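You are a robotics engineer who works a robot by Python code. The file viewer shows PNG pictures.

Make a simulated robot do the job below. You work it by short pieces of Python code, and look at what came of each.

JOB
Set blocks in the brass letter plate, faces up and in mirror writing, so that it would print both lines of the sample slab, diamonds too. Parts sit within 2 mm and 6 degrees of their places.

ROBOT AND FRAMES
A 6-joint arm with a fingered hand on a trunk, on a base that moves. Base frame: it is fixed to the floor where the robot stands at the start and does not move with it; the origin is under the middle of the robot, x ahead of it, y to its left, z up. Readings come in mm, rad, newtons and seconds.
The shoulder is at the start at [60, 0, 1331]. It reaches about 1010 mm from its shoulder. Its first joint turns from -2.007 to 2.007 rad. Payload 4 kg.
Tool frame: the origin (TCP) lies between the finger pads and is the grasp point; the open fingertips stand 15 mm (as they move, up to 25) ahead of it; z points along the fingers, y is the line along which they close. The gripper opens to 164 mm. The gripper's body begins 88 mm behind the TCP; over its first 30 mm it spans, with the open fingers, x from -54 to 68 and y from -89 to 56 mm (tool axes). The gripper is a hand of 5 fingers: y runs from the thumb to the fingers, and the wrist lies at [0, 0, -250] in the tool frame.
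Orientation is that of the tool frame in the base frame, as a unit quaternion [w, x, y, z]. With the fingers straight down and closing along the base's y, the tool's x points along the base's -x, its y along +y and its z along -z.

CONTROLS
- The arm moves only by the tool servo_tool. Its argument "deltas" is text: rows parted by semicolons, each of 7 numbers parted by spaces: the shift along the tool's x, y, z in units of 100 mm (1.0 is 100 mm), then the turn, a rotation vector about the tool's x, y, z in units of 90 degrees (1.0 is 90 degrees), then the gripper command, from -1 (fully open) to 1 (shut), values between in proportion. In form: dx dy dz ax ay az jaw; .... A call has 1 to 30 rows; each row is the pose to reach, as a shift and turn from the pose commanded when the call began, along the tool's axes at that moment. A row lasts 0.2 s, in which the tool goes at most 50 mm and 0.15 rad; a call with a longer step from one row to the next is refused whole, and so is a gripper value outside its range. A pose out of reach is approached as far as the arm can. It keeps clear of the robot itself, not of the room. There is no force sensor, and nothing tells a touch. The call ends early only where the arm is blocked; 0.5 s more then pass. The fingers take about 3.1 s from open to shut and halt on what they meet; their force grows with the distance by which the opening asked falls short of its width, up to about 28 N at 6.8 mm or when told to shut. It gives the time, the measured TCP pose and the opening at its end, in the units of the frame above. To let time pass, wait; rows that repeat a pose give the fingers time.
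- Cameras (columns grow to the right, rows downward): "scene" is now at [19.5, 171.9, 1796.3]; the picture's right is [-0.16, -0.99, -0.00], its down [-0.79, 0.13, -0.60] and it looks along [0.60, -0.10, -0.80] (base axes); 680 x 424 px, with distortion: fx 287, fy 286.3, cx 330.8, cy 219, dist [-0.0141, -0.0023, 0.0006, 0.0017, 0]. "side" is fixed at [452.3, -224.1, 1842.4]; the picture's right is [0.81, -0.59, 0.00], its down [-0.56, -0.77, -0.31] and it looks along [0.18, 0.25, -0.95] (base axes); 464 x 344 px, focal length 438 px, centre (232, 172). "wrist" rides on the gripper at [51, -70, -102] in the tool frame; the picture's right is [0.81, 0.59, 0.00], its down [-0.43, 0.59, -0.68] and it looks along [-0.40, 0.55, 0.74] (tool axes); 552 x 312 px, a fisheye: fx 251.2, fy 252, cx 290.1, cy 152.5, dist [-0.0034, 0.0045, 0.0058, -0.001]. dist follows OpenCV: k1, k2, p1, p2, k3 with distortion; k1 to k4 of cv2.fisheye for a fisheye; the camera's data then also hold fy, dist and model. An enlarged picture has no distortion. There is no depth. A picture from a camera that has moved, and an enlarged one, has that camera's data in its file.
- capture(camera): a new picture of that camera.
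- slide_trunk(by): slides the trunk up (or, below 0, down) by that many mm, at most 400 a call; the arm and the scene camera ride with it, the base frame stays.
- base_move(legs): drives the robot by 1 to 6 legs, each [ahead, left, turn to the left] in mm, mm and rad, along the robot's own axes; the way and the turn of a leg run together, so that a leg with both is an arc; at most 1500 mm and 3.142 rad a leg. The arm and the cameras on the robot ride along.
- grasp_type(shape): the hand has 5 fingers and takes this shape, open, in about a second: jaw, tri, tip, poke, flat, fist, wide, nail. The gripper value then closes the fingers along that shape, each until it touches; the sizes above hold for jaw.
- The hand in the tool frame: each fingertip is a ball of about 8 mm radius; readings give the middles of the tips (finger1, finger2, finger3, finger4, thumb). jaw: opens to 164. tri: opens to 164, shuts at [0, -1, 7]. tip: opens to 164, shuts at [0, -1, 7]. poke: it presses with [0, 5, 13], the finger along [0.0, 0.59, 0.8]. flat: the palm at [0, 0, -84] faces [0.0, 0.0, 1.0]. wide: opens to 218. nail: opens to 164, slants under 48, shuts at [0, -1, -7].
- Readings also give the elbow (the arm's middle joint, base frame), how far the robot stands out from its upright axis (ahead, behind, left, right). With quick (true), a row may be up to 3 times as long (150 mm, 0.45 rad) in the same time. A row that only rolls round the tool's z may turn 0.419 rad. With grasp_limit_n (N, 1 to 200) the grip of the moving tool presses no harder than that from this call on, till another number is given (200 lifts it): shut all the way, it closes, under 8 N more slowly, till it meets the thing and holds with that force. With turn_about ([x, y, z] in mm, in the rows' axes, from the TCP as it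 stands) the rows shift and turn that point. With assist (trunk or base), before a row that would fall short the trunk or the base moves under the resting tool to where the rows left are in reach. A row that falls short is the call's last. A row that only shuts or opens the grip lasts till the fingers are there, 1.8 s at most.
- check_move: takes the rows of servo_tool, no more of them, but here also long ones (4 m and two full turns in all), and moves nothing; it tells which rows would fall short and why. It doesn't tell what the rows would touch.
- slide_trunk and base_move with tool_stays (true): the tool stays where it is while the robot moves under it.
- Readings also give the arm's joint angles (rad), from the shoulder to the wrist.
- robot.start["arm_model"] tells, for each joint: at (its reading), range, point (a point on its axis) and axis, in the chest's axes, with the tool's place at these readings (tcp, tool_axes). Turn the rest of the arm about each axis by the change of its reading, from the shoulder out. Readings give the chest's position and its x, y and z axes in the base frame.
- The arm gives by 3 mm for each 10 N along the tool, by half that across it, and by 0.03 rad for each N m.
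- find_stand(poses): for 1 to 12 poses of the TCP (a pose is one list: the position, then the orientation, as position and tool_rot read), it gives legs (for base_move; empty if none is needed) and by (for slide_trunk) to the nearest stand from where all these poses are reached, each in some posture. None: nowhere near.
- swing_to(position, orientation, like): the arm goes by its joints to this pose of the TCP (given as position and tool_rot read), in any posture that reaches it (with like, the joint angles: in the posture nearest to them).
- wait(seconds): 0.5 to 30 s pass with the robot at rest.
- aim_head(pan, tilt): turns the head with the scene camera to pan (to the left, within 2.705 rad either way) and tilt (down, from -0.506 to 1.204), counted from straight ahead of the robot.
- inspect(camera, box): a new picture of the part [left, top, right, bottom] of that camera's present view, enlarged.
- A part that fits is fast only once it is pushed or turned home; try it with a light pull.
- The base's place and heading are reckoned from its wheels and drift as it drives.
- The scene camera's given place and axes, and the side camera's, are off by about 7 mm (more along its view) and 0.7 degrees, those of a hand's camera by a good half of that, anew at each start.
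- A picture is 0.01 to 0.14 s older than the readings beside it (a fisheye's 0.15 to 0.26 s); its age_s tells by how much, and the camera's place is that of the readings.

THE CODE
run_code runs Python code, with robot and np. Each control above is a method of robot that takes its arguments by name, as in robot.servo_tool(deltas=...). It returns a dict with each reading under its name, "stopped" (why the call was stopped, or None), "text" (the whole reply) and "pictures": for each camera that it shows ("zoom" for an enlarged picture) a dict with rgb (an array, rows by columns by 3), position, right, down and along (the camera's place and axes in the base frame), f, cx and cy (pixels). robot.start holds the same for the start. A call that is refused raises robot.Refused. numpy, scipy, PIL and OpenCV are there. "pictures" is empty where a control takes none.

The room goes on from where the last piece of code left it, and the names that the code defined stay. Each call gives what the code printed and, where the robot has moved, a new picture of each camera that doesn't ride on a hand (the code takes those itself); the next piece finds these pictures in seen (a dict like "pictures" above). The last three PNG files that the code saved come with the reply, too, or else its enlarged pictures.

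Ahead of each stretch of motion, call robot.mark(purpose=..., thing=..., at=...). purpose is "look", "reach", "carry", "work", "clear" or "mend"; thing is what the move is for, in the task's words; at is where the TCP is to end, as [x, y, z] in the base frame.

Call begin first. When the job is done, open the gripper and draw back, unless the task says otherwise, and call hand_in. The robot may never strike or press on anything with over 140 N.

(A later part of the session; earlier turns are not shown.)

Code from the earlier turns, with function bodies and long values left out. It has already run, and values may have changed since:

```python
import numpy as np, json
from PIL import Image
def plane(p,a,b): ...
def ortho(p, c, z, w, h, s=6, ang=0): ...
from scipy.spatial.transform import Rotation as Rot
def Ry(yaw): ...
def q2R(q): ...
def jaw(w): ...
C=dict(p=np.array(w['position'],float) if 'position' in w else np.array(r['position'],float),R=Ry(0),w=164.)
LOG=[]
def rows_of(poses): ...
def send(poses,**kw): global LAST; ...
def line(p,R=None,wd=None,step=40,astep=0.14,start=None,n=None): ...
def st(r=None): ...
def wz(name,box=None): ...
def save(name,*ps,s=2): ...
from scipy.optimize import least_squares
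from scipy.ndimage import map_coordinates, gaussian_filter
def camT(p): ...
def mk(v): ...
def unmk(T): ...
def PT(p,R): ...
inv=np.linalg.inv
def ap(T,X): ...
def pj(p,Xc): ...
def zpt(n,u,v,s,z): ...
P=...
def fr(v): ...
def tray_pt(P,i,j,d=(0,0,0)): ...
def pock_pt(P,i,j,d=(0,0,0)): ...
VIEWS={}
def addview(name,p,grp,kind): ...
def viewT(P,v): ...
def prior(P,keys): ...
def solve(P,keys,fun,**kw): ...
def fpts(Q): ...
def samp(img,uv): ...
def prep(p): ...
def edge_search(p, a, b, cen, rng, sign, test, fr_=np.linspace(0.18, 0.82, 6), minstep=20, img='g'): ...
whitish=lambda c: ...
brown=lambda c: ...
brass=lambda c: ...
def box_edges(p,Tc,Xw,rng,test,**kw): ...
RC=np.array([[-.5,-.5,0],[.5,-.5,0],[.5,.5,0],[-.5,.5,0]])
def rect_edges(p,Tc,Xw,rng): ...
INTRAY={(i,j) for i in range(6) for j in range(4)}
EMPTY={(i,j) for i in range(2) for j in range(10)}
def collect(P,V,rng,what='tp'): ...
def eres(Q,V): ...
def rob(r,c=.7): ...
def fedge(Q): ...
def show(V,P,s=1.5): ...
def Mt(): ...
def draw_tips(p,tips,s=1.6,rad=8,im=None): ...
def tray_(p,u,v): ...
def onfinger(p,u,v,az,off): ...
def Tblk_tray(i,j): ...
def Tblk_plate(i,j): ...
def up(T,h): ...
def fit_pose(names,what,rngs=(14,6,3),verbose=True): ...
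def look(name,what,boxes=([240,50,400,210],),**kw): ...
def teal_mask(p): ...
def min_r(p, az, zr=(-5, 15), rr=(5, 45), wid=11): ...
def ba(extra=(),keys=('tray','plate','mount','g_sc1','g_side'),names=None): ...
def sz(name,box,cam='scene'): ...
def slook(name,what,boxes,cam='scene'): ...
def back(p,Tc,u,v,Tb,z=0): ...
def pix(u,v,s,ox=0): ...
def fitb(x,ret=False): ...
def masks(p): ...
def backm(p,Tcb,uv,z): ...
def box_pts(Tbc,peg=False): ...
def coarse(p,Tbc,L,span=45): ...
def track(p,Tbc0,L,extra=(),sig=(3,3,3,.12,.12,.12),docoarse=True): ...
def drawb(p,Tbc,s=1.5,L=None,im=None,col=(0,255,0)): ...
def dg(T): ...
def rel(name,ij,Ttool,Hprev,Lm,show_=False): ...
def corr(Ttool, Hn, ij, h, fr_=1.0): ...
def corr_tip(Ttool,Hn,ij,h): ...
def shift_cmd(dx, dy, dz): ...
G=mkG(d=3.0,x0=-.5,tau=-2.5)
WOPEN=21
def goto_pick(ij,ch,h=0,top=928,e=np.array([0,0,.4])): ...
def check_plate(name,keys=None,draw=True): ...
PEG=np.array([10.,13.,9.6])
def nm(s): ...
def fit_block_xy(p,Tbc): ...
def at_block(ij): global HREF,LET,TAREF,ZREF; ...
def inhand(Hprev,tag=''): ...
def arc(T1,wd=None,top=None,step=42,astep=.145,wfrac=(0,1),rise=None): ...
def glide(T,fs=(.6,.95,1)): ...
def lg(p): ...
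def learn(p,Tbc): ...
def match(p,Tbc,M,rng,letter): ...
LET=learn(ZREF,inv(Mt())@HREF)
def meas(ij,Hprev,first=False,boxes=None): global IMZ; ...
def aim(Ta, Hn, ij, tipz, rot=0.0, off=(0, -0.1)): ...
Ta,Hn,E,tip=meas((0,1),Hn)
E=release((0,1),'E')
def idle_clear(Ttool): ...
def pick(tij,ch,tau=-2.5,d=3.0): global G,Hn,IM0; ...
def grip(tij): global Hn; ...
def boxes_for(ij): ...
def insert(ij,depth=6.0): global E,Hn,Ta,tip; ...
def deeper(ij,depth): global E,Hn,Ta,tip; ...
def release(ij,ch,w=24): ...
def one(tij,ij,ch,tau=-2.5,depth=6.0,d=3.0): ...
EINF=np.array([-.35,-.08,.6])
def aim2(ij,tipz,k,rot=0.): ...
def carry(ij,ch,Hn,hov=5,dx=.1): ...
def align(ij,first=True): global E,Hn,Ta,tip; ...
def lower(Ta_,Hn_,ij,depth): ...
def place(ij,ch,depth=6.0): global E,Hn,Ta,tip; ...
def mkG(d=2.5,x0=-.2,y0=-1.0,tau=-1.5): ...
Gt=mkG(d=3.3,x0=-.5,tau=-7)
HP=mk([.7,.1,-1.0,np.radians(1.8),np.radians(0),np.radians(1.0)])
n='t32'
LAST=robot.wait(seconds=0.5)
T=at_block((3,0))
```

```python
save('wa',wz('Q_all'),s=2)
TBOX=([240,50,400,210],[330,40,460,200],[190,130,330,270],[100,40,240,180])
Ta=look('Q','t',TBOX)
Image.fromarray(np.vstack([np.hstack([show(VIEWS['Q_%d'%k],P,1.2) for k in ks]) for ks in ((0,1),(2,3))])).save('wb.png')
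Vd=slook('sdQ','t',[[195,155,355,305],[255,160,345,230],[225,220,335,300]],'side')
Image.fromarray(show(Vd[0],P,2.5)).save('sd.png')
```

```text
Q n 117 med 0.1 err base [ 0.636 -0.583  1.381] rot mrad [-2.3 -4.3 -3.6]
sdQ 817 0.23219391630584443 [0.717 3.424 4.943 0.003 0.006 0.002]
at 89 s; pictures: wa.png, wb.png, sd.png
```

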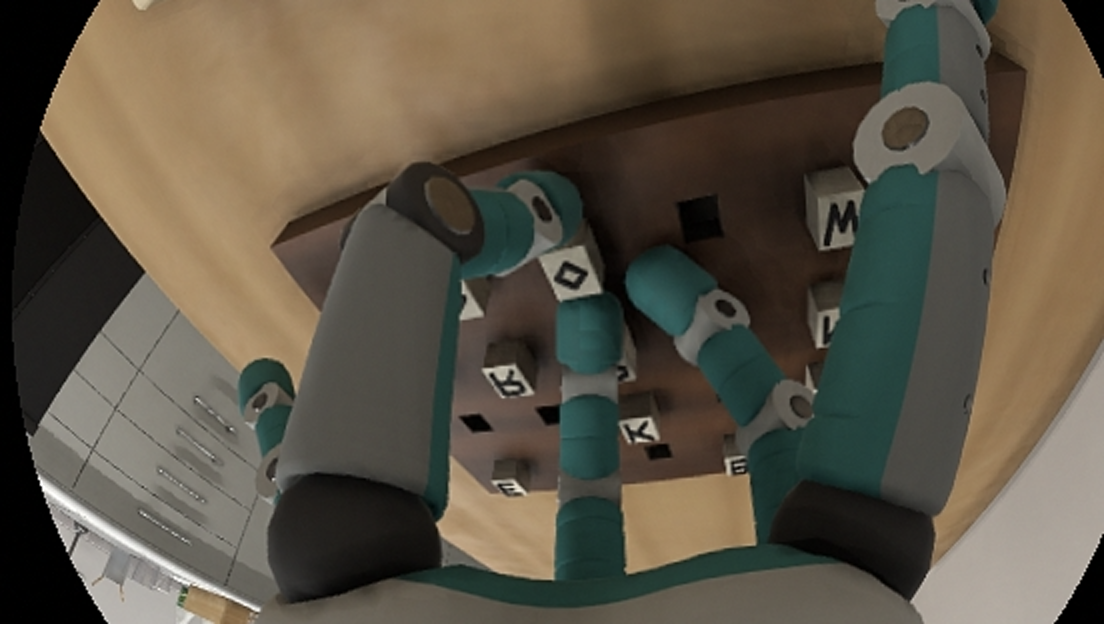

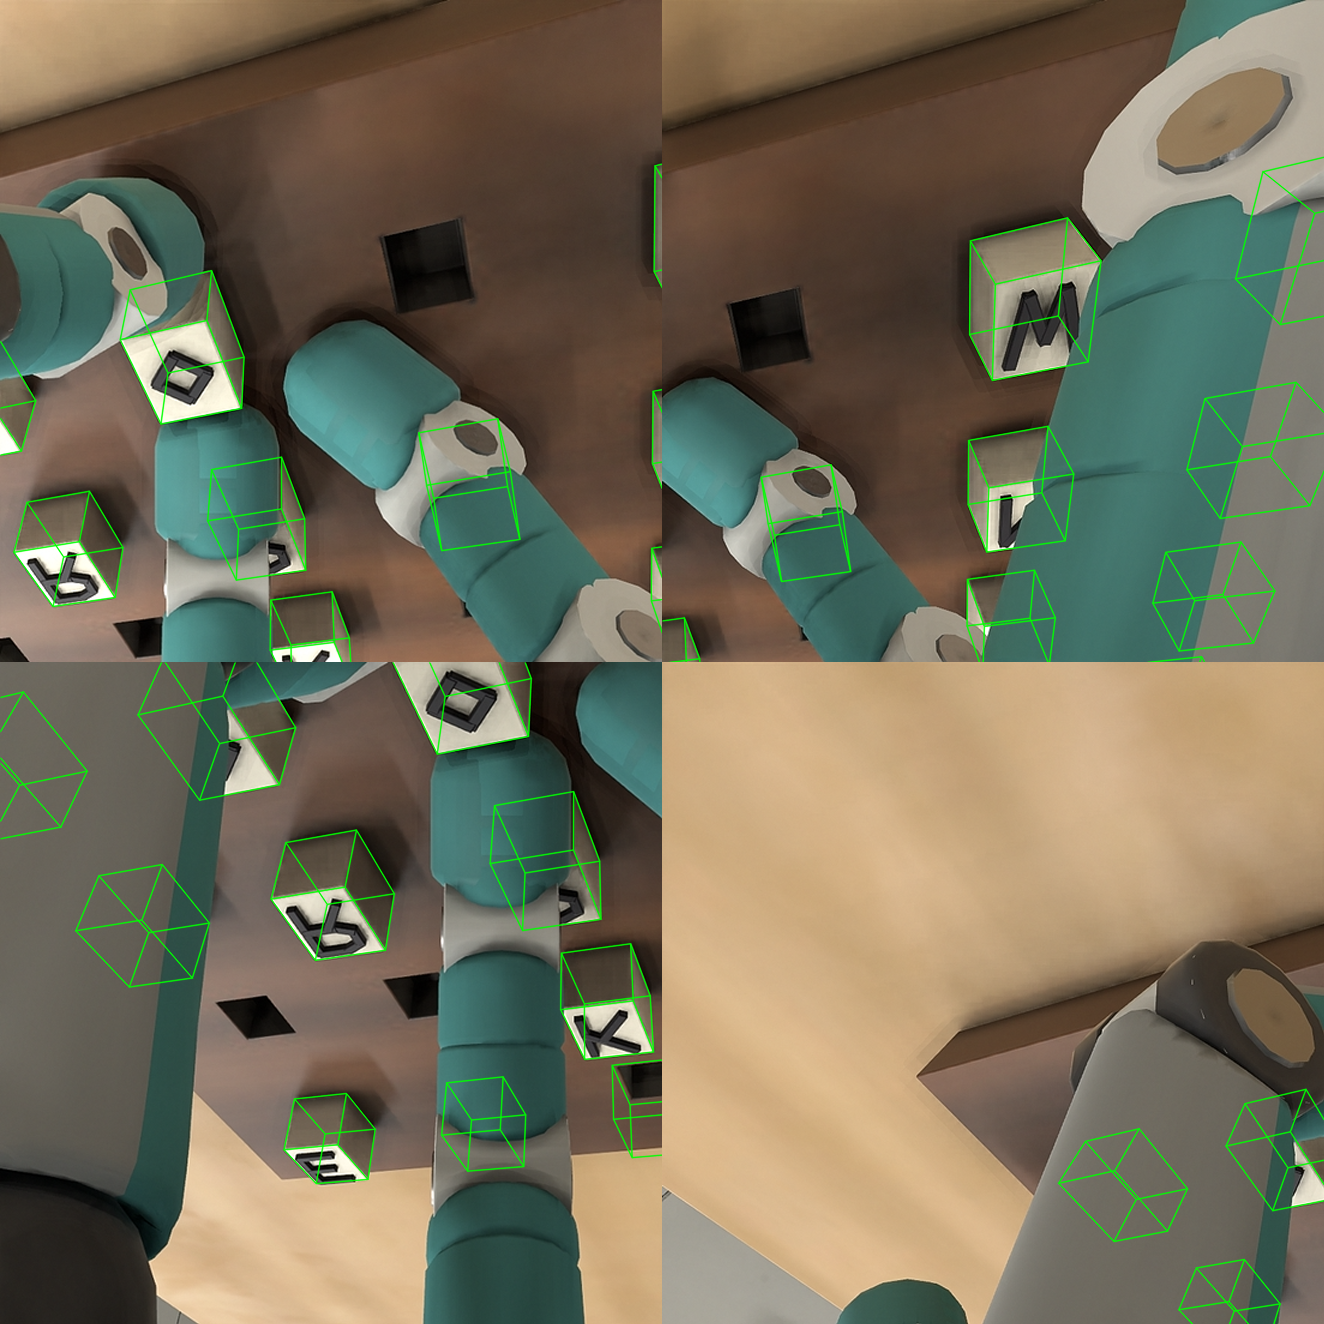

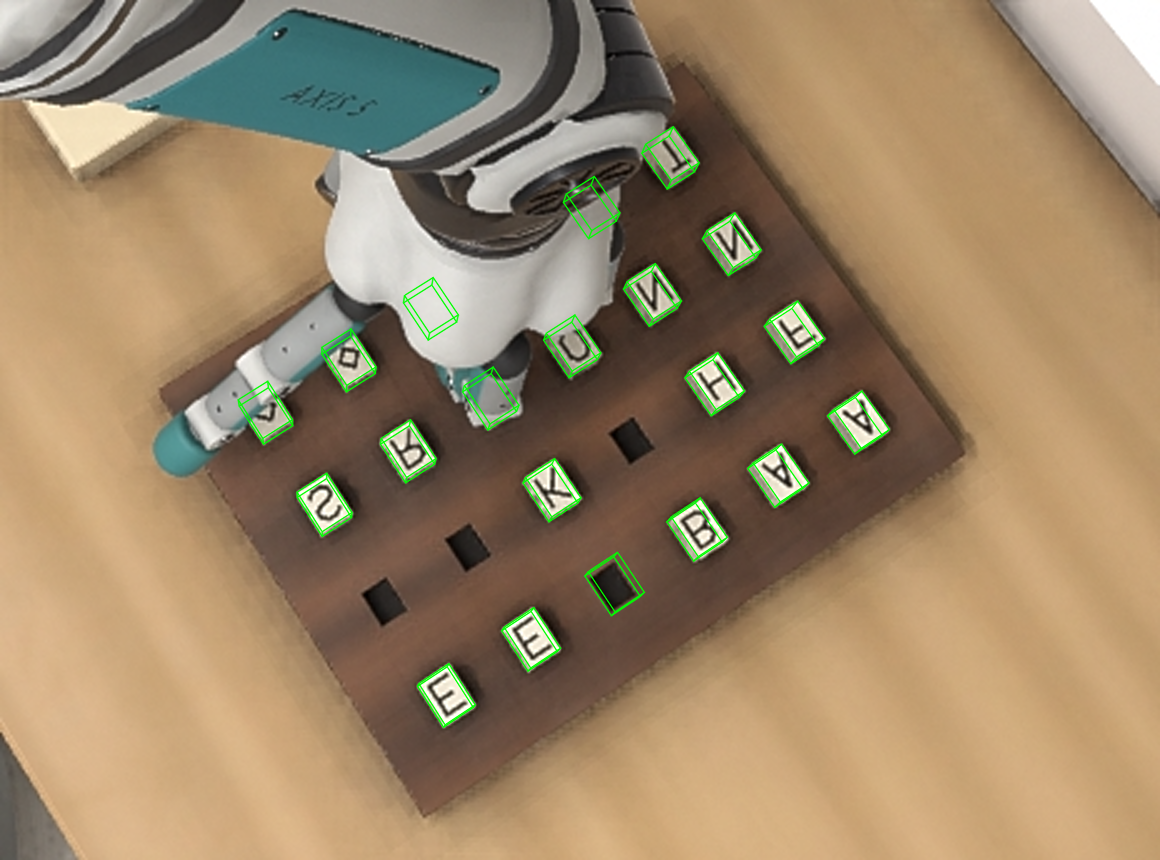

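```python
INTRAY.discard((3,3))
for n in list(VIEWS):
    if VIEWS[n].get('skip') or n.startswith(('t32','t33')): VIEWS.pop(n)
for V in VIEWS.values():
    if V['kind']=='wrist' and V['grp'] not in 'ABCDEFGHIJKLMNO': V['intray'].discard((3,3))
# rough outlines from the first pictures
def bk(V,u,v,F,z): return back(V['p'],viewT(P,V),u,v,F,z)
Ft=fr(P['tray']);Fp=fr(P['plate'])
print([bk(VIEWS['s_tray'],*uv,Ft,-13.3).round(1) for uv in [(141,56),(426,32),(533,356),(207,388)]])
print([bk(VIEWS['s_plate'],*uv,Fp,0).round(1) for uv in [(95,142),(530,101),(556,260),(101,305)]])
P['to']=np.array([248.,186.,0,0,-13.3]);P['po']=np.array([90.,190.,0,0]);P['th']=np.array([11.,14.5])
def wpt(Q,o):
    k=o[:,:1]; z=np.zeros(len(o))
    X=np.where(k==0,tray_pt(Q,o[:,1],o[:,2],o[:,3:6]*Q['blk']),pock_pt(Q,o[:,1],o[:,2],o[:,3:6]*[*Q['pk'],0]))
    if (k>1).any():
        X=np.where(k==2,ap(fr(Q['tray']),o[:,3:6]*[*Q['to'][:2],0]+Q['to'][2:]),X)
        X=np.where(k==3,ap(fr(Q['plate']),o[:,3:6]*[*Q['po'][:2],0]+[*Q['po'][2:],0]),X)
        X=np.where(k==4,tray_pt(Q,o[:,1],o[:,2],o[:,3:6]*[*Q['th'],0]+[0,0,Q['to'][4]]),X)
    return X
def eres(Q,V):
    o=V['obs']; return ((pj(V['p'],ap(inv(viewT(Q,V)),wpt(Q,o)))-o[:,6:8])*o[:,8:10]).sum(1)
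def line_obs(P,V,kind,i,j,rng,npts,img,sign,minstep,test,sil_only=False):
    p=masks(V['p']); Tc=viewT(P,V); Ti=inv(Tc); out=[]; H_,W_=p['g'].shape
    cen=wpt(P,np.array([[kind,i,j,0,0,0.]]))[0]
    for a in range(4):
        b=(a+1)%4; f=np.linspace(.03,.97,npts) if npts>8 else np.linspace(.2,.8,npts)
        Lc=RC[a]+(RC[b]-RC[a])*f[:,None]; o=np.c_[np.tile([kind,i,j],(npts,1)),Lc]; X=wpt(P,o)
        tw=X[-1]-X[0];tw/=np.linalg.norm(tw); nw=X.mean(0)-cen; nw-=tw*(nw@tw); nw/=np.linalg.norm(nw)
        far=(Tc[:3,3]-X.mean(0))@nw<0
        if sil_only and not far: continue
        Xc=ap(Ti,X); ok=Xc[:,2]>20
        uv=pj(p,Xc); ok&=(uv>rng+8).all(1)&(uv<np.array([W_,H_])-rng-8).all(1)
        if not ok.any(): continue
        X,uv,o=X[ok],uv[ok],o[ok]
        t=pj(p,ap(Ti,X+.1*tw))-uv;t/=np.linalg.norm(t,axis=1,keepdims=True); n=np.c_[t[:,1],-t[:,0]]; n*=np.sign(((pj(p,ap(Ti,X+.1*nw))-uv)*n).sum(1))[:,None]
        im,sg,ms,ts=(img(p,far),sign(far),minstep(far),test(far))
        s=np.arange(-rng-2,rng+2.01,.25); pr=np.mean([samp(im,uv[:,None]+k*t[:,None]+s[None,:,None]*n[:,None]) for k in(-2,-1,0,1,2)],0)
        d=sg*(pr[:,8:]-pr[:,:-8]); ss=s[4:-4]; k=(d*(1-.3*abs(ss)/(rng+1))).argmax(1); m=d[np.arange(len(k)),k]
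        w=np.clip(d-.5*m[:,None],0,None)*(abs(np.arange(len(ss))[None]-k[:,None])<=4); e=uv+n*((w@ss)/(w.sum(1)+1e-9))[:,None]
        ci=np.stack([samp(c,e-4*n) for c in p['ch']]);co=np.stack([samp(c,e+4*n) for c in p['ch']])
        ok=(m>ms)&(k>2)&(k<len(ss)-3)&ts(ci,co)&(samp(p['teal'].astype(np.float32),e)<.3)
        out+=list(np.c_[o,e,n][ok])
    return out
brn=lambda c:(c[0]>c[1]+3)&(c[0]<160)&(c[1]<125)&(c[0]>30)
wood=lambda c:(c[0]>c[1]+10)&(c[1]>c[2]+10)&(c[0]>90)&(c[0]<2.1*c[2]+10)
brs=lambda c:(c[0]>2.1*c[2]+10)
def blue(p):
    if 'b' not in p: p['b']=gaussian_filter(p['rgb'][...,2].astype(np.float32),.7)
    return p['b']
collect0=collect
def collect(P,V,rng,what='tp'):
    collect0(P,V,rng,what); o=list(V['obs'])
    if 't' in what:
        o+=line_obs(P,V,2,0,0,rng,70,lambda p,f:p['g'],lambda f:1,lambda f:14,lambda f:(lambda ci,co:brn(ci)&wood(co)),sil_only=True)
        for i in range(6):
            for j in range(4):
                if (i,j) not in V['intray']: o+=line_obs(P,V,4,i,j,rng,6,lambda p,f:lg(p),lambda f:1,lambda f:12,lambda f:(lambda ci,co:(ci[0]<.72*co[0])&brn(co)))
    if 'p' in what:
        o+=line_obs(P,V,3,0,0,rng,70,lambda p,f:blue(p) if f else p['g'],lambda f:1 if f else -1,lambda f:10,lambda f:((lambda ci,co:brs(ci)&wood(co)) if f else (lambda ci,co:brs(ci)&brs(co)&(co[1]<ci[1]))))
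    V['obs']=np.array(o).reshape(-1,10); return len(o)
def what_of(V):
    g=V['grp']
    return 'tp' if g in('A','sc1','side') else ('p' if g[0]=='p' or g in 'IJKLMN' else 't')
use=['A','B','C','D','sc1','side','O','Q','I','M','p9','p17','p24','p31','p28','t10','t18','t25']
for n in list(VIEWS):
    if VIEWS[n]['grp'] not in use: VIEWS.pop(n)
for rng in (7,3):
    for V in VIEWS.values(): collect(P,V,rng,what_of(V))
    Vs=[V for V in VIEWS.values() if len(V['obs'])]
    s=solve(P,['to','po','th'],lambda Q:np.concatenate([rob(eres(Q,V),1.) for V in Vs if (V['obs'][:,0]>1).any()]))
    print(P['to'],P['po'],P['th'])
for k in range(5):
    r_=np.concatenate([eres(P,V)[V['obs'][:,0]==k] for V in Vs if V['kind']=='wrist']); print(k,len(r_),np.median(np.abs(r_)).round(2),np.median(r_).round(2))
```

```text
[array([123.9,  95.1, -13.3]), array([123.7, -95.2, -13.3]), array([-124.9,  -94.7,  -13.3]), array([-125.2,   96.2,  -13.3])]
[array([44.9, 94.4,  0. ]), array([ 44.4, -94.9,   0. ]), array([-45.2, -94.7,   0. ]), array([-44.7,  94.6,   0. ])]
[249.798 189.551  -0.06   -0.017 -13.029] [ 89.524 189.558  -0.084  -0.023] [11.201 14.622]
[249.793 189.602  -0.062   0.002 -13.026] [ 89.492 189.495  -0.099  -0.044] [11.241 14.626]
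0 2740 0.13 -0.02
1 3419 0.14 -0.13
2 530 0.16 0.11
3 587 0.19 -0.09
4 188 0.45 0.06
at 89 s; pictures: none, as the robot has not moved
```

```python
TBOX=([240,50,400,210],[330,40,460,200],[190,130,330,270],[240,0,400,110],[110,20,260,170])
T=at_block((3,0)); IM0=drawb(ZREF,T,1.3,LET); Image.fromarray(IM0).save('wa.png')
for g in ('t10','t18','t25'):
    ns=[n for n in VIEWS if VIEWS[n]['grp']==g]; print(g,P['g_'+g][:3].round(2)); P['g_'+g]=np.zeros(6); fit_pose(ns,'t'); print('   ',P['g_'+g][:3].round(2))
for g in ('p17','p28','p31'):
    ns=[n for n in VIEWS if VIEWS[n]['grp']==g]; g0=P['g_'+g].copy()
    for n in ns: VIEWS[n]['e0']=VIEWS[n]['empty']; VIEWS[n]['empty']=set()
    P['g_'+g]=np.zeros(6); fit_pose(ns,'p'); print('   outline only minus full',(P['g_'+g]-g0)[:3].round(2)); P['g_'+g]=g0
    for n in ns: VIEWS[n]['empty']=VIEWS[n]['e0']
```

```text
t34 tool err [ 0.63 -0.59  1.41] block off its place [-0.01 -0.03  0.   -0.   -0.   -0.03] block vs plan [-0.89 -0.55  0.78  0.07 -0.24 -0.22] letter pts 307
t10 [-0.17 -0.18 -0.4 ]
t10 n 153 med 0.22 err base [-0.187  0.133  0.416] rot mrad [ 1.4  0.  -2.7]
    [-0.17 -0.18 -0.41]
t18 [ 0.05 -0.03 -0.52]
t18 n 168 med 0.11 err base [0.057 0.042 0.494] rot mrad [-1.6  3.1 -2.8]
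    [ 0.04 -0.03 -0.5 ]
t25 [-0.43  1.08 -0.6 ]
t25 n 96 med 0.52 err base [-0.114 -1.053  0.623] rot mrad [ 1.  -0.9 -2.1]
    [-0.41  0.98 -0.62]
p17 n 43 med 0.03 err base [-0.532  0.025  0.558] rot mrad [ 1.7 -0.8 -0.6]
   outline only minus full [0.1  0.   0.05]
p28 n 60 med 0.32 err base [-0.309  0.014  0.58 ] rot mrad [ 1.5 -0.6 -2. ]
   outline only minus full [ 0.2   0.02 -0.3 ]
p31 n 49 med 0.06 err base [-0.286  0.013  0.662] rot mrad [ 2.  -0.8 -2.5]
   outline only minus full [ 0.24  0.04 -0.15]
at 89 s; pictures: wa.png
```

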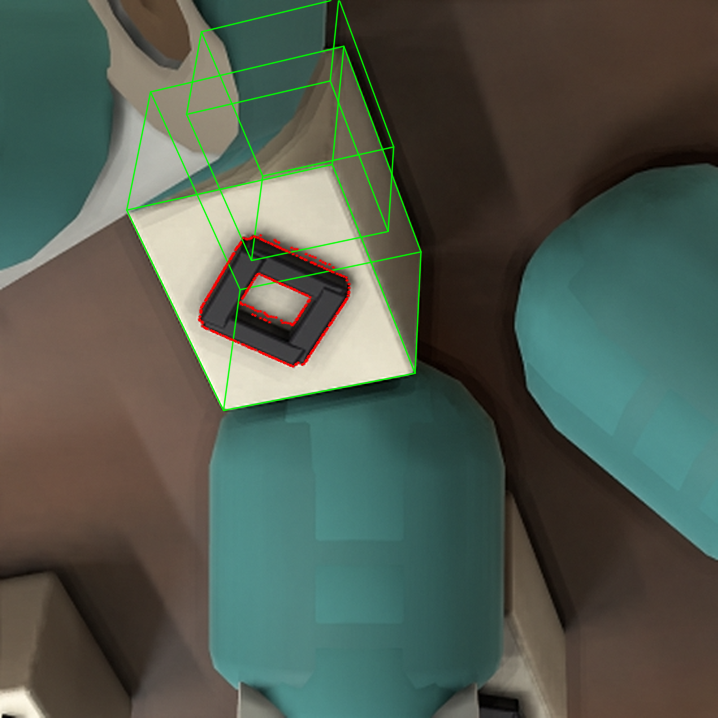

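```python
try:
    grip((3,0)); place((0,5),'diamond',5.5)
finally: Image.fromarray(np.hstack([IM0,IMZ])).save('b_0_5.png')
one((2,3),(0,6),'B',tau=-7,d=3.3,depth=5); print(LAST['clock'])
```

```text
closed w=18.5 in hand [ 0.49  0.36 -0.53  1.69 -0.96 -1.04] [288, 28] 0.05
p36 tool err [-0.58  0.51  1.07] in hand [-0.1  -0.05 -0.06  2.76  0.74  1.24] [269, 30] 0.05 
    block [ -0.03  -0.51 -14.28   1.23   1.23   1.11] peg tip [ 0.45 -0.98 -4.69]
idle fingers [100.1   6.   11.3  22.1]
p37 tool err [-0.42  0.06  0.25] in hand [-0.11 -0.16 -0.11  2.39  1.04  1.04] [270, 29] 0.05 
    block [ -0.41   0.2  -10.24   0.95   1.51   0.94] peg tip [ 0.18 -0.16 -0.65]
p38 tool err [-0.7  -0.05  0.  ] in hand [-0.19 -1.35 -0.45 -0.89  0.93 -0.48] [269, 28] 0.07 
    block [-0.72 -1.25 -6.45 -2.4   1.36 -0.57] peg tip [-0.19 -0.34  3.13]
p39 tool err [0.15 0.01 0.78] in hand [-0.21 -1.27 -0.26  0.3   0.73  0.04] [269, 37] 0.05 
    block [-0.53 -0.15 -4.66 -1.19  1.19 -0.05] peg tip [-0.08  0.3   4.93]
p40 tool err [ 0.35 -0.1  -0.18] in hand [ 0.74 -1.28  2.65  1.6  -0.57  1.06] [269, 56] 0.06 
    block [ 0.34  0.11 -0.8   0.12 -0.09  0.98] peg tip [0.3  0.07 8.8 ]
===== B (2, 3) -> (0, 6)
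t41 tool err [ 0.86 -1.35  1.33] block off its place [ 0.07  0.52  0.    0.    0.   -0.14] block vs plan [-1.09 -0.71  0.69 -0.2  -0.3  -0.44] letter pts 285
closed w=19.0 in hand [ 0.16  0.67 -0.37  2.35 -0.6  -0.41] [219, 27] 0.06
p43 tool err [-0.3   0.06 -0.03] in hand [-0.6   0.04  0.96  0.71 -0.86  1.15] [203, 33] 0.08 
    block [ -0.84  -0.22 -12.24  -0.74  -0.69   0.92] peg tip [-1.11  0.06 -2.65]
idle fingers [100.7  10.2  11.8  26.1]
p44 tool err [ 0.03 -0.81  1.12] in hand [-0.62  0.07  1.    0.68 -0.91  1.14] [199, 35] 0.08 
    block [ -0.48   0.06 -11.15  -0.75  -0.73   0.91] peg tip [-0.76  0.35 -1.55]
p45 tool err [ 0.13 -0.2   0.93] in hand [-0.6   0.04  0.96  0.7  -0.89  1.21] [196, 45] 0.08 
    block [ 0.49 -0.1  -6.76 -0.75 -0.71  0.98] peg tip [0.22 0.18 2.84]
p46 tool err [0.05 0.   0.85] in hand [-0.35  0.1   0.86  0.11 -1.43 -0.12] [206, 46] 0.07 
    block [ 0.83 -0.22 -4.73 -1.32 -1.3  -0.33] peg tip [0.33 0.28 4.86]
p47 tool err [0.22 0.11 0.25] in hand [-1.17  0.38  4.38  1.43 -0.08  0.01] [250, 53] 0.06 
    block [ 0.14  0.31 -0.61  0.01  0.09 -0.23] peg tip [0.17 0.31 8.99]
113.8
at 114 s; pictures: scene, side, b_0_5.png, b_0_6.png
```

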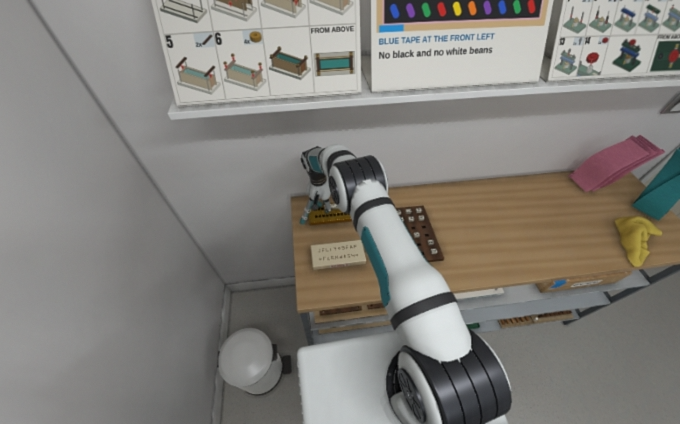

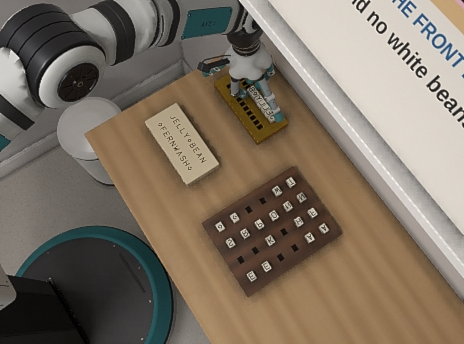

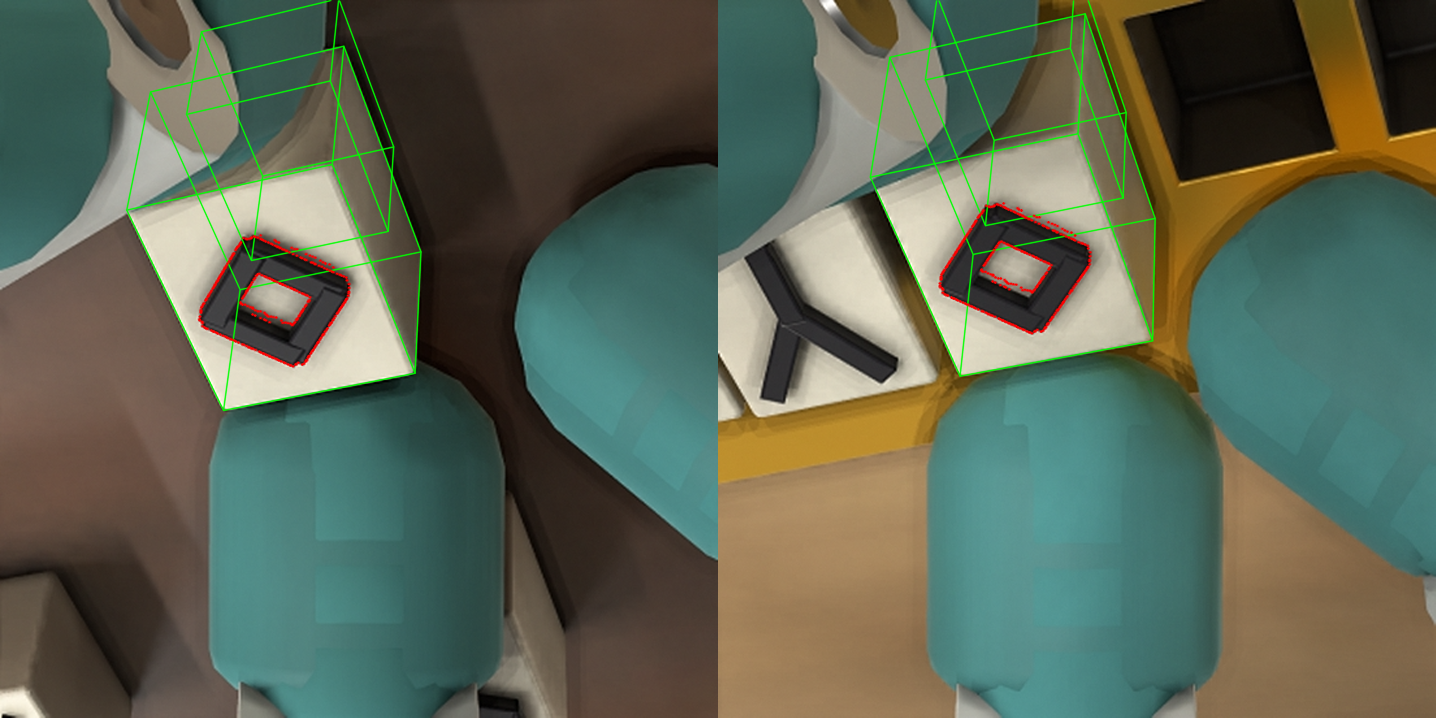

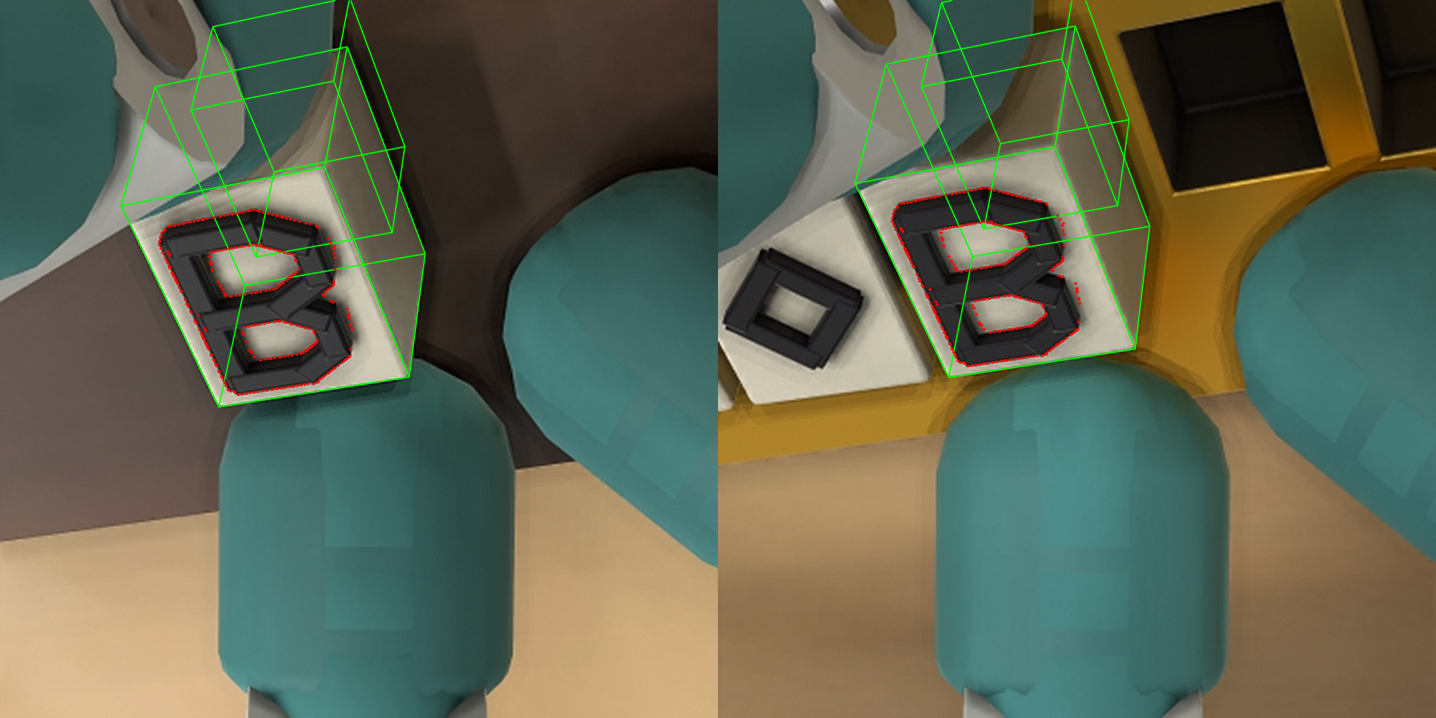

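```python
ETRAY=np.array([.3,-.6,1.0]); HP=mk([.2,.1,-.4,np.radians(1.5),0,np.radians(1.0)])
def pick(tij,ch,tau=-2.5,d=3.0):
    global G,Hn,IM0
    G=mkG(d=d,x0=-.5,tau=tau); Tg=Tblk_tray(*tij)@G; T=Tg.copy(); T[:3,3]-=ETRAY
    robot.mark(purpose='reach',thing=ch+' block in the tray',at=Tg[:3,3].round(1).tolist())
    r=send(arc(T,wd=WOPEN,top=925,wfrac=(.1,.4),rise=[5,15])); assert not r['stopped']
    T=at_block(tij); IM0=drawb(ZREF,T,1.3,LET); off=dg(G@HREF)
    assert len(LET['X'])>60
    if abs(off[0])>1.8 or abs(off[1])>1.9 or abs(off[2])>1.5: raise RuntimeError('off at the block %s'%off)
    return grip(tij)
def place(ij,ch,depth=6.0):
    global Ta,Hn,E,tip
    r=carry(ij,ch,Hn,hov=5.7); assert not r['stopped']
    Ta,Hn,E,tip=meas(ij,Hn,True,boxes=boxes_for(ij))
    assert np.abs(tip[:2]).max()<4 and np.abs(dg(E)[3:]).max()<10
    print('idle fingers',np.array(idle_clear(up(Tblk_plate(*ij),PEG[2]-depth)@inv(Hn))).ravel())
    align(ij); insert(ij,depth); release(ij,ch)
EINF=np.array([-.15,-.08,.6])
one((4,3),(0,7),'E',tau=-6.5,d=3.5,depth=5); print(LAST['clock'])
one((1,3),(0,8),'A',tau=-6.5,d=3.5,depth=5); print(LAST['clock'])
one((1,1),(0,9),'N',tau=-6.5,d=3.5,depth=5); print(LAST['clock'])
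```

```text
===== E (4, 3) -> (0, 7)
t48 tool err [ 0.59 -1.37  2.08] block off its place [-0.03 -0.08  0.   -0.   -0.    0.  ] block vs plan [-0.38 -0.78  1.06 -0.2  -0.16 -0.28] letter pts 274
closed w=17.8 in hand [ 0.58  0.57  0.16  2.   -0.61 -0.52] [206, 20] 0.06
p50 tool err [ 0.65 -0.53  1.7 ] in hand [-0.08 -0.53  0.79  0.6  -0.63  1.11] [175, 39] 0.09 
    block [ -0.74  -0.01 -15.4   -0.53  -0.32   0.93] peg tip [-0.86  0.19 -5.8 ]
idle fingers [100.   22.5  11.   25.3]
p51 tool err [-0.16 -0.18  0.9 ] in hand [-0.01 -0.57  0.79  0.39 -0.6   0.7 ] [177, 35] 0.08 
    block [  0.13  -0.44 -10.78  -0.67  -0.28   0.56] peg tip [ 0.02 -0.19 -1.18]
p52 tool err [0.17 0.12 1.62] in hand [ 0.02 -0.64  0.71  0.42 -0.57  0.76] [178, 42] 0.08 
    block [ 0.4  -0.1  -7.58 -0.74 -0.24  0.61] peg tip [0.3  0.19 2.02]
p53 tool err [ 0.33 -0.1   1.51] in hand [-0.   -0.56  0.8   0.5  -0.67  0.6 ] [175, 36] 0.08 
    block [ 0.01  0.05 -4.86 -0.66 -0.35  0.46] peg tip [-0.12  0.3   4.74]
p54 tool err [ 0.12 -0.31  0.53] in hand [ 0.25 -0.43  4.13  1.02 -0.14  0.5 ] [234, 54] 0.07 
    block [ 0.06  0.05 -0.57 -0.1   0.18  0.35] peg tip [0.12 0.09 9.03]
127.5
===== A (1, 3) -> (0, 8)
t55 tool err [ 0.52 -1.77  1.71] block off its place [ 0.11 -0.16  0.    0.   -0.    2.53] block vs plan [-0.19 -1.31  0.7   0.15 -0.08  2.32] letter pts 263
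closed w=18.1 in hand [ 0.83 -0.17 -0.98  0.98  0.15  0.39] [224, 26] 0.07
p57 tool err [-0.13  0.9  -0.04] in hand [ 0.75 -0.04 -0.72  2.    0.03  0.82] [168, 26] 0.05 
    block [  1.39  -0.05 -14.74   0.86   0.13   0.01] peg tip [ 1.44 -0.38 -5.14]
idle fingers [99.3 35.4 10.5 24.8]
p58 tool err [-0.15  0.26  0.59] in hand [ 0.75 -0.03 -0.71  2.01  0.05  0.83] [168, 29] 0.05 
    block [  0.19   0.23 -10.63   0.89   0.19   0.02] peg tip [ 0.26 -0.11 -1.03]
p59 tool err [ 0.03 -0.06  0.48] in hand [ 0.31 -0.5  -0.42  0.84  1.2   1.2 ] [174, 44] 0.05 
    block [-0.62 -0.03 -6.18 -0.25  1.37  0.37] peg tip [-0.09  0.06  3.41]
p60 tool err [ 0.11 -0.    0.67] in hand [ 0.38 -0.35 -0.53  1.5   0.83  1.55] [171, 43] 0.06 
    block [-0.44  0.16 -4.88  0.48  1.    0.72] peg tip [-0.06 -0.03  4.71]
p61 tool err [0.15 0.11 0.38] in hand [ 0.81 -0.49  3.32  1.24  0.01  0.92] [193, 56] 0.05 
    block [ 0.11  0.13 -0.76  0.15  0.2   0.1 ] peg tip [0.19 0.07 8.84]
142.9
===== N (1, 1) -> (0, 9)
t62 tool err [ 1.31 -2.5   1.88] block off its place [-0.36 -0.13  0.    0.    0.    1.6 ] block vs plan [-1.49 -1.93  0.87 -0.12 -0.07  1.44] letter pts 333
Traceback (most recent call last):
  File "code47", line 21, in <module>
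    one((1,1),(0,9),'N',tau=-6.5,d=3.5,depth=5); print(LAST['clock'])
    ~~~^^^^^^^^^^^^^^^^^^^^^^^^^^^^^^^^^^^^^^^^
  File "code39", line 69, in one
    pick(tij,name,tau,d); place(ij,name,depth)
    ~~~~^^^^^^^^^^^^^^^^
  File "code47", line 9, in pick
    if abs(off[0])>1.8 or abs(off[1])>1.9 or abs(off[2])>1.5: raise RuntimeError('off at the block %s'%off)
                                                              ^^^^^^^^^^^^^^^^^^^^^^^^^^^^^^^^^^^^^^^^^^^^^
RuntimeError: off at the block [-1.49 -1.93  0.87 -0.12 -0.07  1.44]
at 147 s; pictures: scene, side, b_0_7.png, b_0_8.png, b_0_9.png
```

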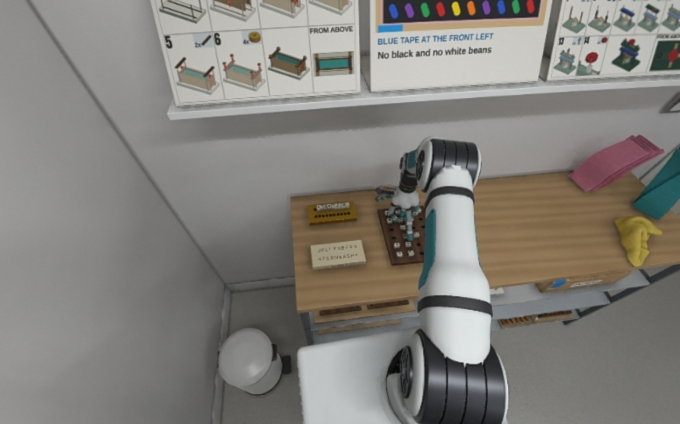

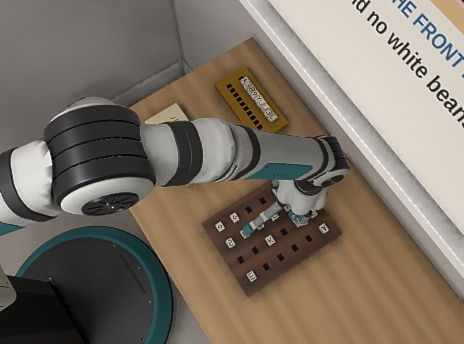

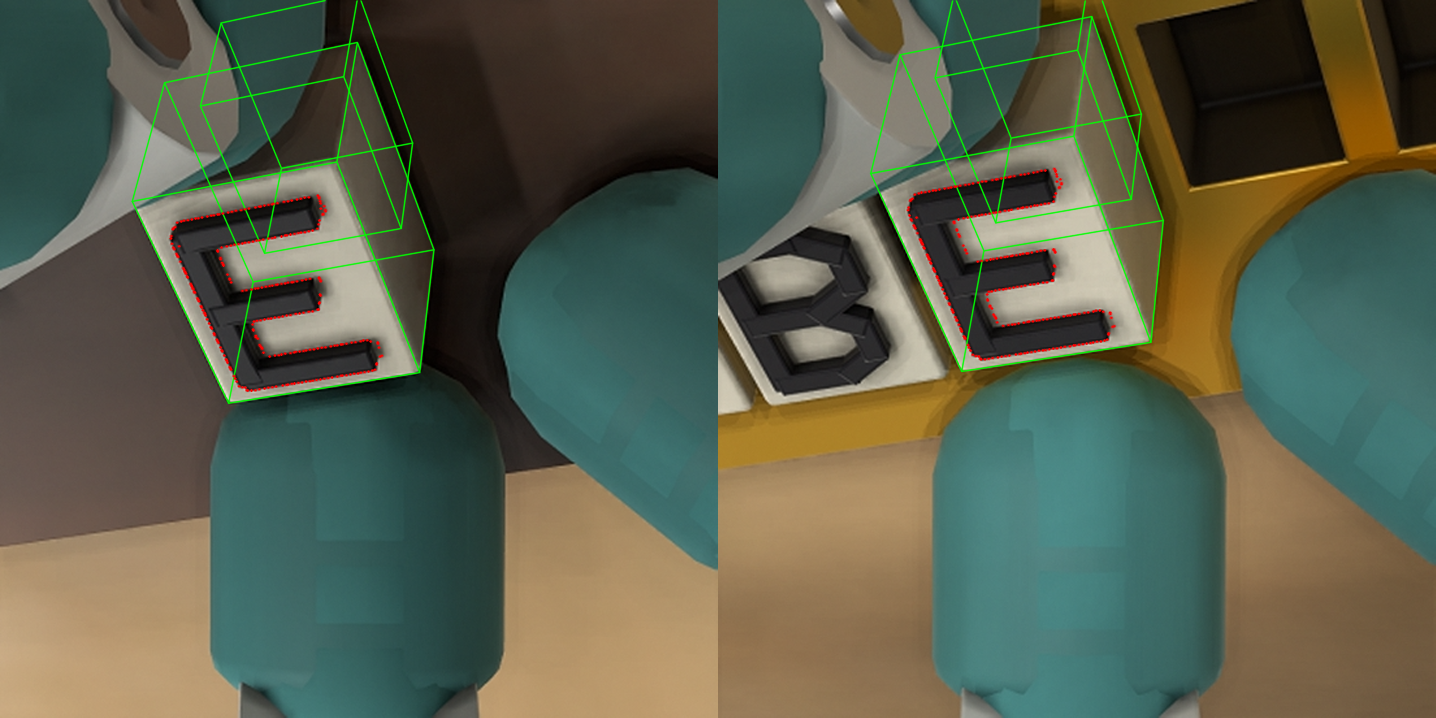

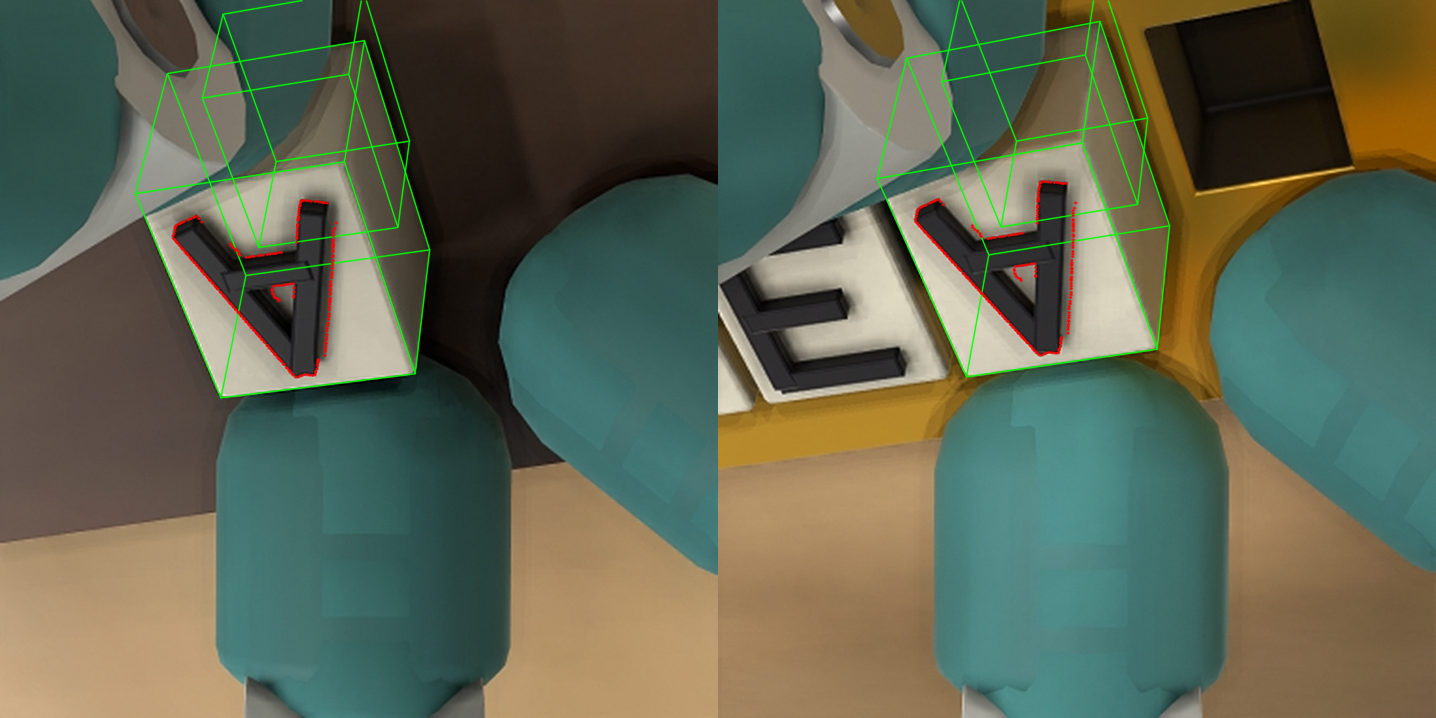

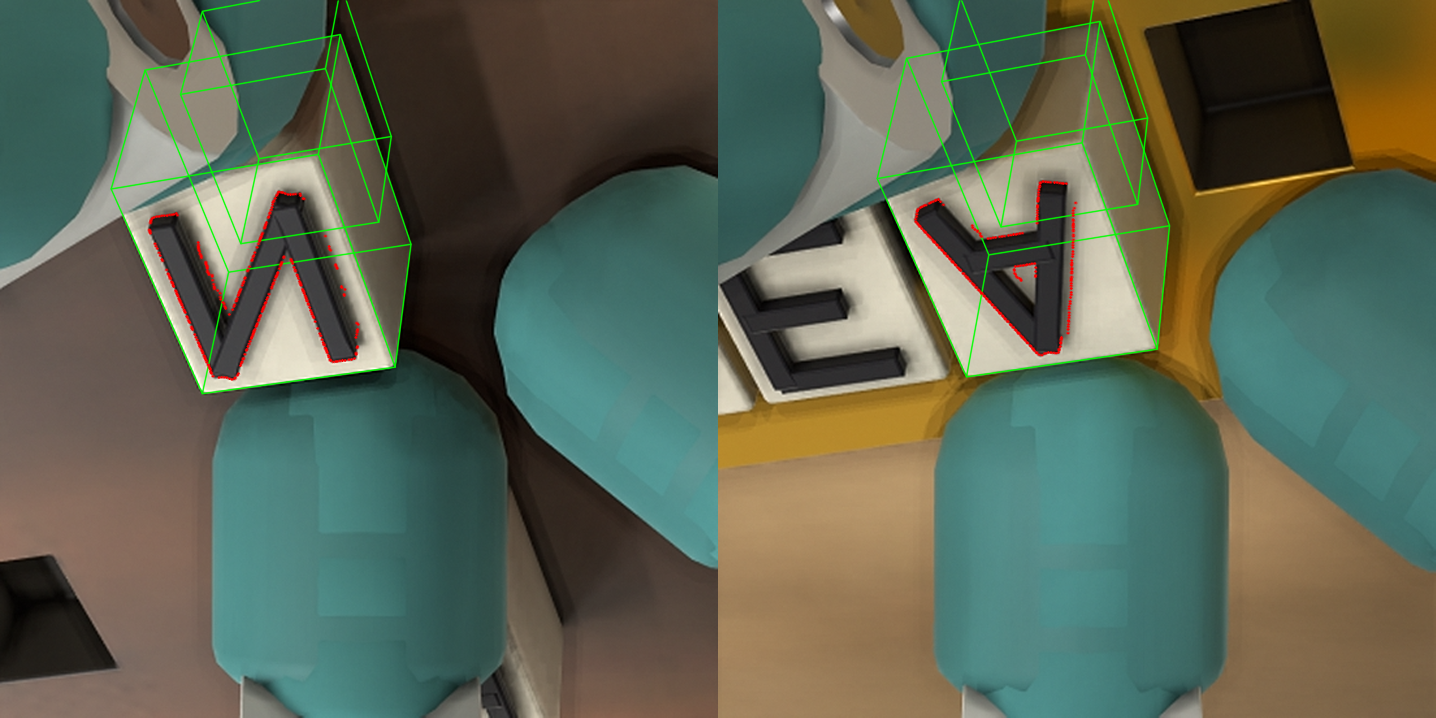

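```python
def side_check(tag):
    Vs=[]
    for k,b in enumerate([[195,155,355,305],[225,220,335,300],[198,190,290,260],[205,55,300,150],[215,62,292,119],[220,92,297,149]]):
        V=dict(p=sz(tag+str(k),b,'side'),grp='side',kind='fix',intray=set(INTRAY),empty=set(EMPTY)); Vs.append(V)
    out={}
    for key,what,VV in (('tray','t',Vs[:3]),('plate','p',Vs[3:])):
        Q=dict(P); base=P[key].copy(); x=np.zeros(3)
        def mkq(x): Q=dict(P);Q[key]=base+[x[0],x[1],0,x[2]];return Q
        for rng in (8,4,2):
            for V in VV: collect(mkq(x),V,rng,what)
            x=least_squares(lambda x:np.concatenate([rob(eres(mkq(x),V)) for V in VV if len(V['obs'])]),x,x_scale=[1,1,.01]).x
        print(key,'moved by',x[:2].round(2),'turned deg',np.degrees(x[2]).round(2),sum(len(V['obs']) for V in VV)); out[key]=x
    return out,Vs
o,Vs=side_check('sc1_'); st()
Image.fromarray(show(Vs[0],P,2.5)).save('sd.png')
```

```text
tray moved by [-0.22 -0.25] turned deg 0.02 1021
plate moved by [-0.09 -0.01] turned deg 0.01 969
t 147.4 pos [699.4, -118.1, 893.4] cmd [ 698.596 -115.886  889.455] rot err mrad [ 0.781 -1.299 -1.092] w 20.9 
 tips [[113.0, -36.6, -10.7], [9.8, 13.9, 6.5], [-10.9, 14.9, 6.9], [-113.3, -35.9, -10.6], [0.0, -19.8, 6.7]] 
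 j [0.326, 1.244, 0.0, 1.133, -0.035, 0.873, 1.018]
at 147 s; pictures: sd.png
```

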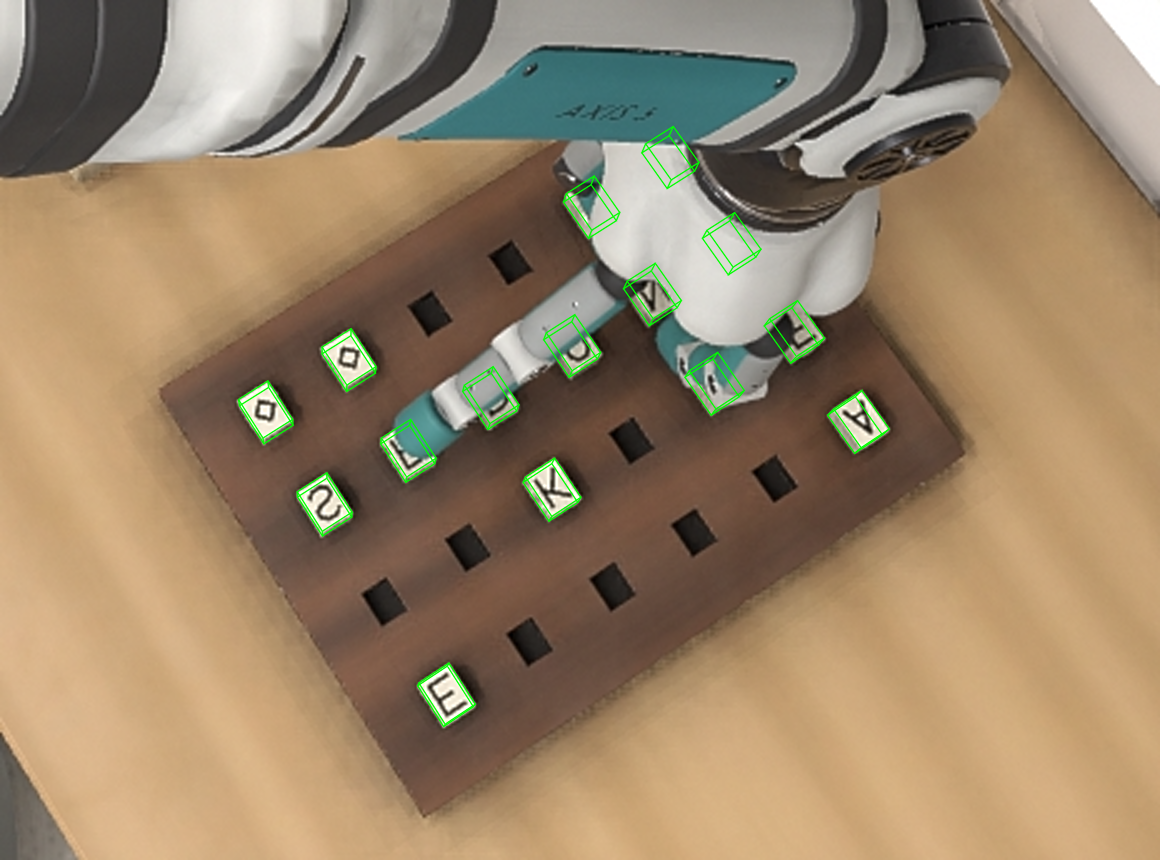

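```python
for p_,R_,w_,r_ in LOG:
    if w_==21 and p_[2]<895: print(p_.round(0),(np.array(r_['position'])-p_).round(1),r_['gripper_width'])
try:
    grip((1,1)); st(); place((0,9),'N',5)
finally: Image.fromarray(np.hstack([IM0,IMZ])).save('b_0_9.png')
```

```text
[ 617. -196.  891.] [-1.   0.8  1.4] 21.9
[ 582. -152.  891.] [-1.8  0.   1.5] 20.9
[ 544. -150.  891.] [-1.2  0.4  1.9] 21.4
[663. -73. 891.] [-1.4 -0.9  2.9] 21.4
[626. -70. 890.] [-0.8  0.1  1.6] 21.8
[ 656. -198.  890.] [-0.8 -1.2  2.1] 22.6
[ 579. -192.  889.] [-0.6 -0.4  2.7] 21.6
[ 693. -200.  889.] [-0.6 -1.6  3.2] 20.8
[ 699. -116.  889.] [ 0.8 -2.2  3.9] 20.9
closed w=17.8 in hand [-0.33 -0.19 -0.44  0.99 -0.14  0.21] [300, 26] 0.06
t 148.3 pos [697.5, -117.4, 891.9] cmd [ 698.596 -115.886  889.455] rot err mrad [2.399 3.003 1.07 ] w 17.8 
 tips [[104.7, -34.3, -4.3], [7.5, 9.7, 4.2], [-7.9, 13.5, 6.1], [-104.6, -34.4, -3.9], [-0.3, -14.8, 6.2]] 
 j [0.326, 1.246, 0.0, 1.133, -0.035, 0.874, 1.018]
p64 tool err [0.36 0.12 1.58] in hand [-0.84 -0.51 -0.16  0.76 -0.53  2.21] [251, 25] 0.06 
    block [ -0.51   0.01 -16.02  -0.39  -0.54   1.67] peg tip [-0.72  0.15 -6.42]
idle fingers [100.5  50.5  10.2  24.5]
p65 tool err [-0.5  -0.75  0.48] in hand [-0.83 -0.54 -0.17  0.78 -0.63  2.2 ] [253, 27] 0.05 
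    block [ -0.48  -0.64 -10.38  -0.31  -0.6    1.66] peg tip [-0.72 -0.53 -0.78]
p66 tool err [ 0.26 -0.46  0.4 ] in hand [-0.61 -0.47 -0.15  2.04 -0.08  0.93] [247, 32] 0.06 
    block [ 0.36  0.41 -6.44  0.86 -0.09  0.42] peg tip [0.32 0.08 3.16]
p67 tool err [-0.36 -0.07  0.11] in hand [-0.92 -1.15 -0.06 -0.27 -0.33  0.89] [278, 52] 0.07 
    block [ 0.25 -0.95 -4.19 -1.32 -0.3   0.36] peg tip [ 0.13 -0.44  5.4 ]
p68 tool err [-0.24  0.01  0.24] in hand [-1.33 -0.74  3.55  1.2  -0.04  0.6 ] [280, 53] 0.05 
    block [-0.07 -0.36 -0.72  0.18 -0.02  0.05] peg tip [-0.08 -0.43  8.88]
at 157 s; pictures: scene, side, b_0_9.png
```

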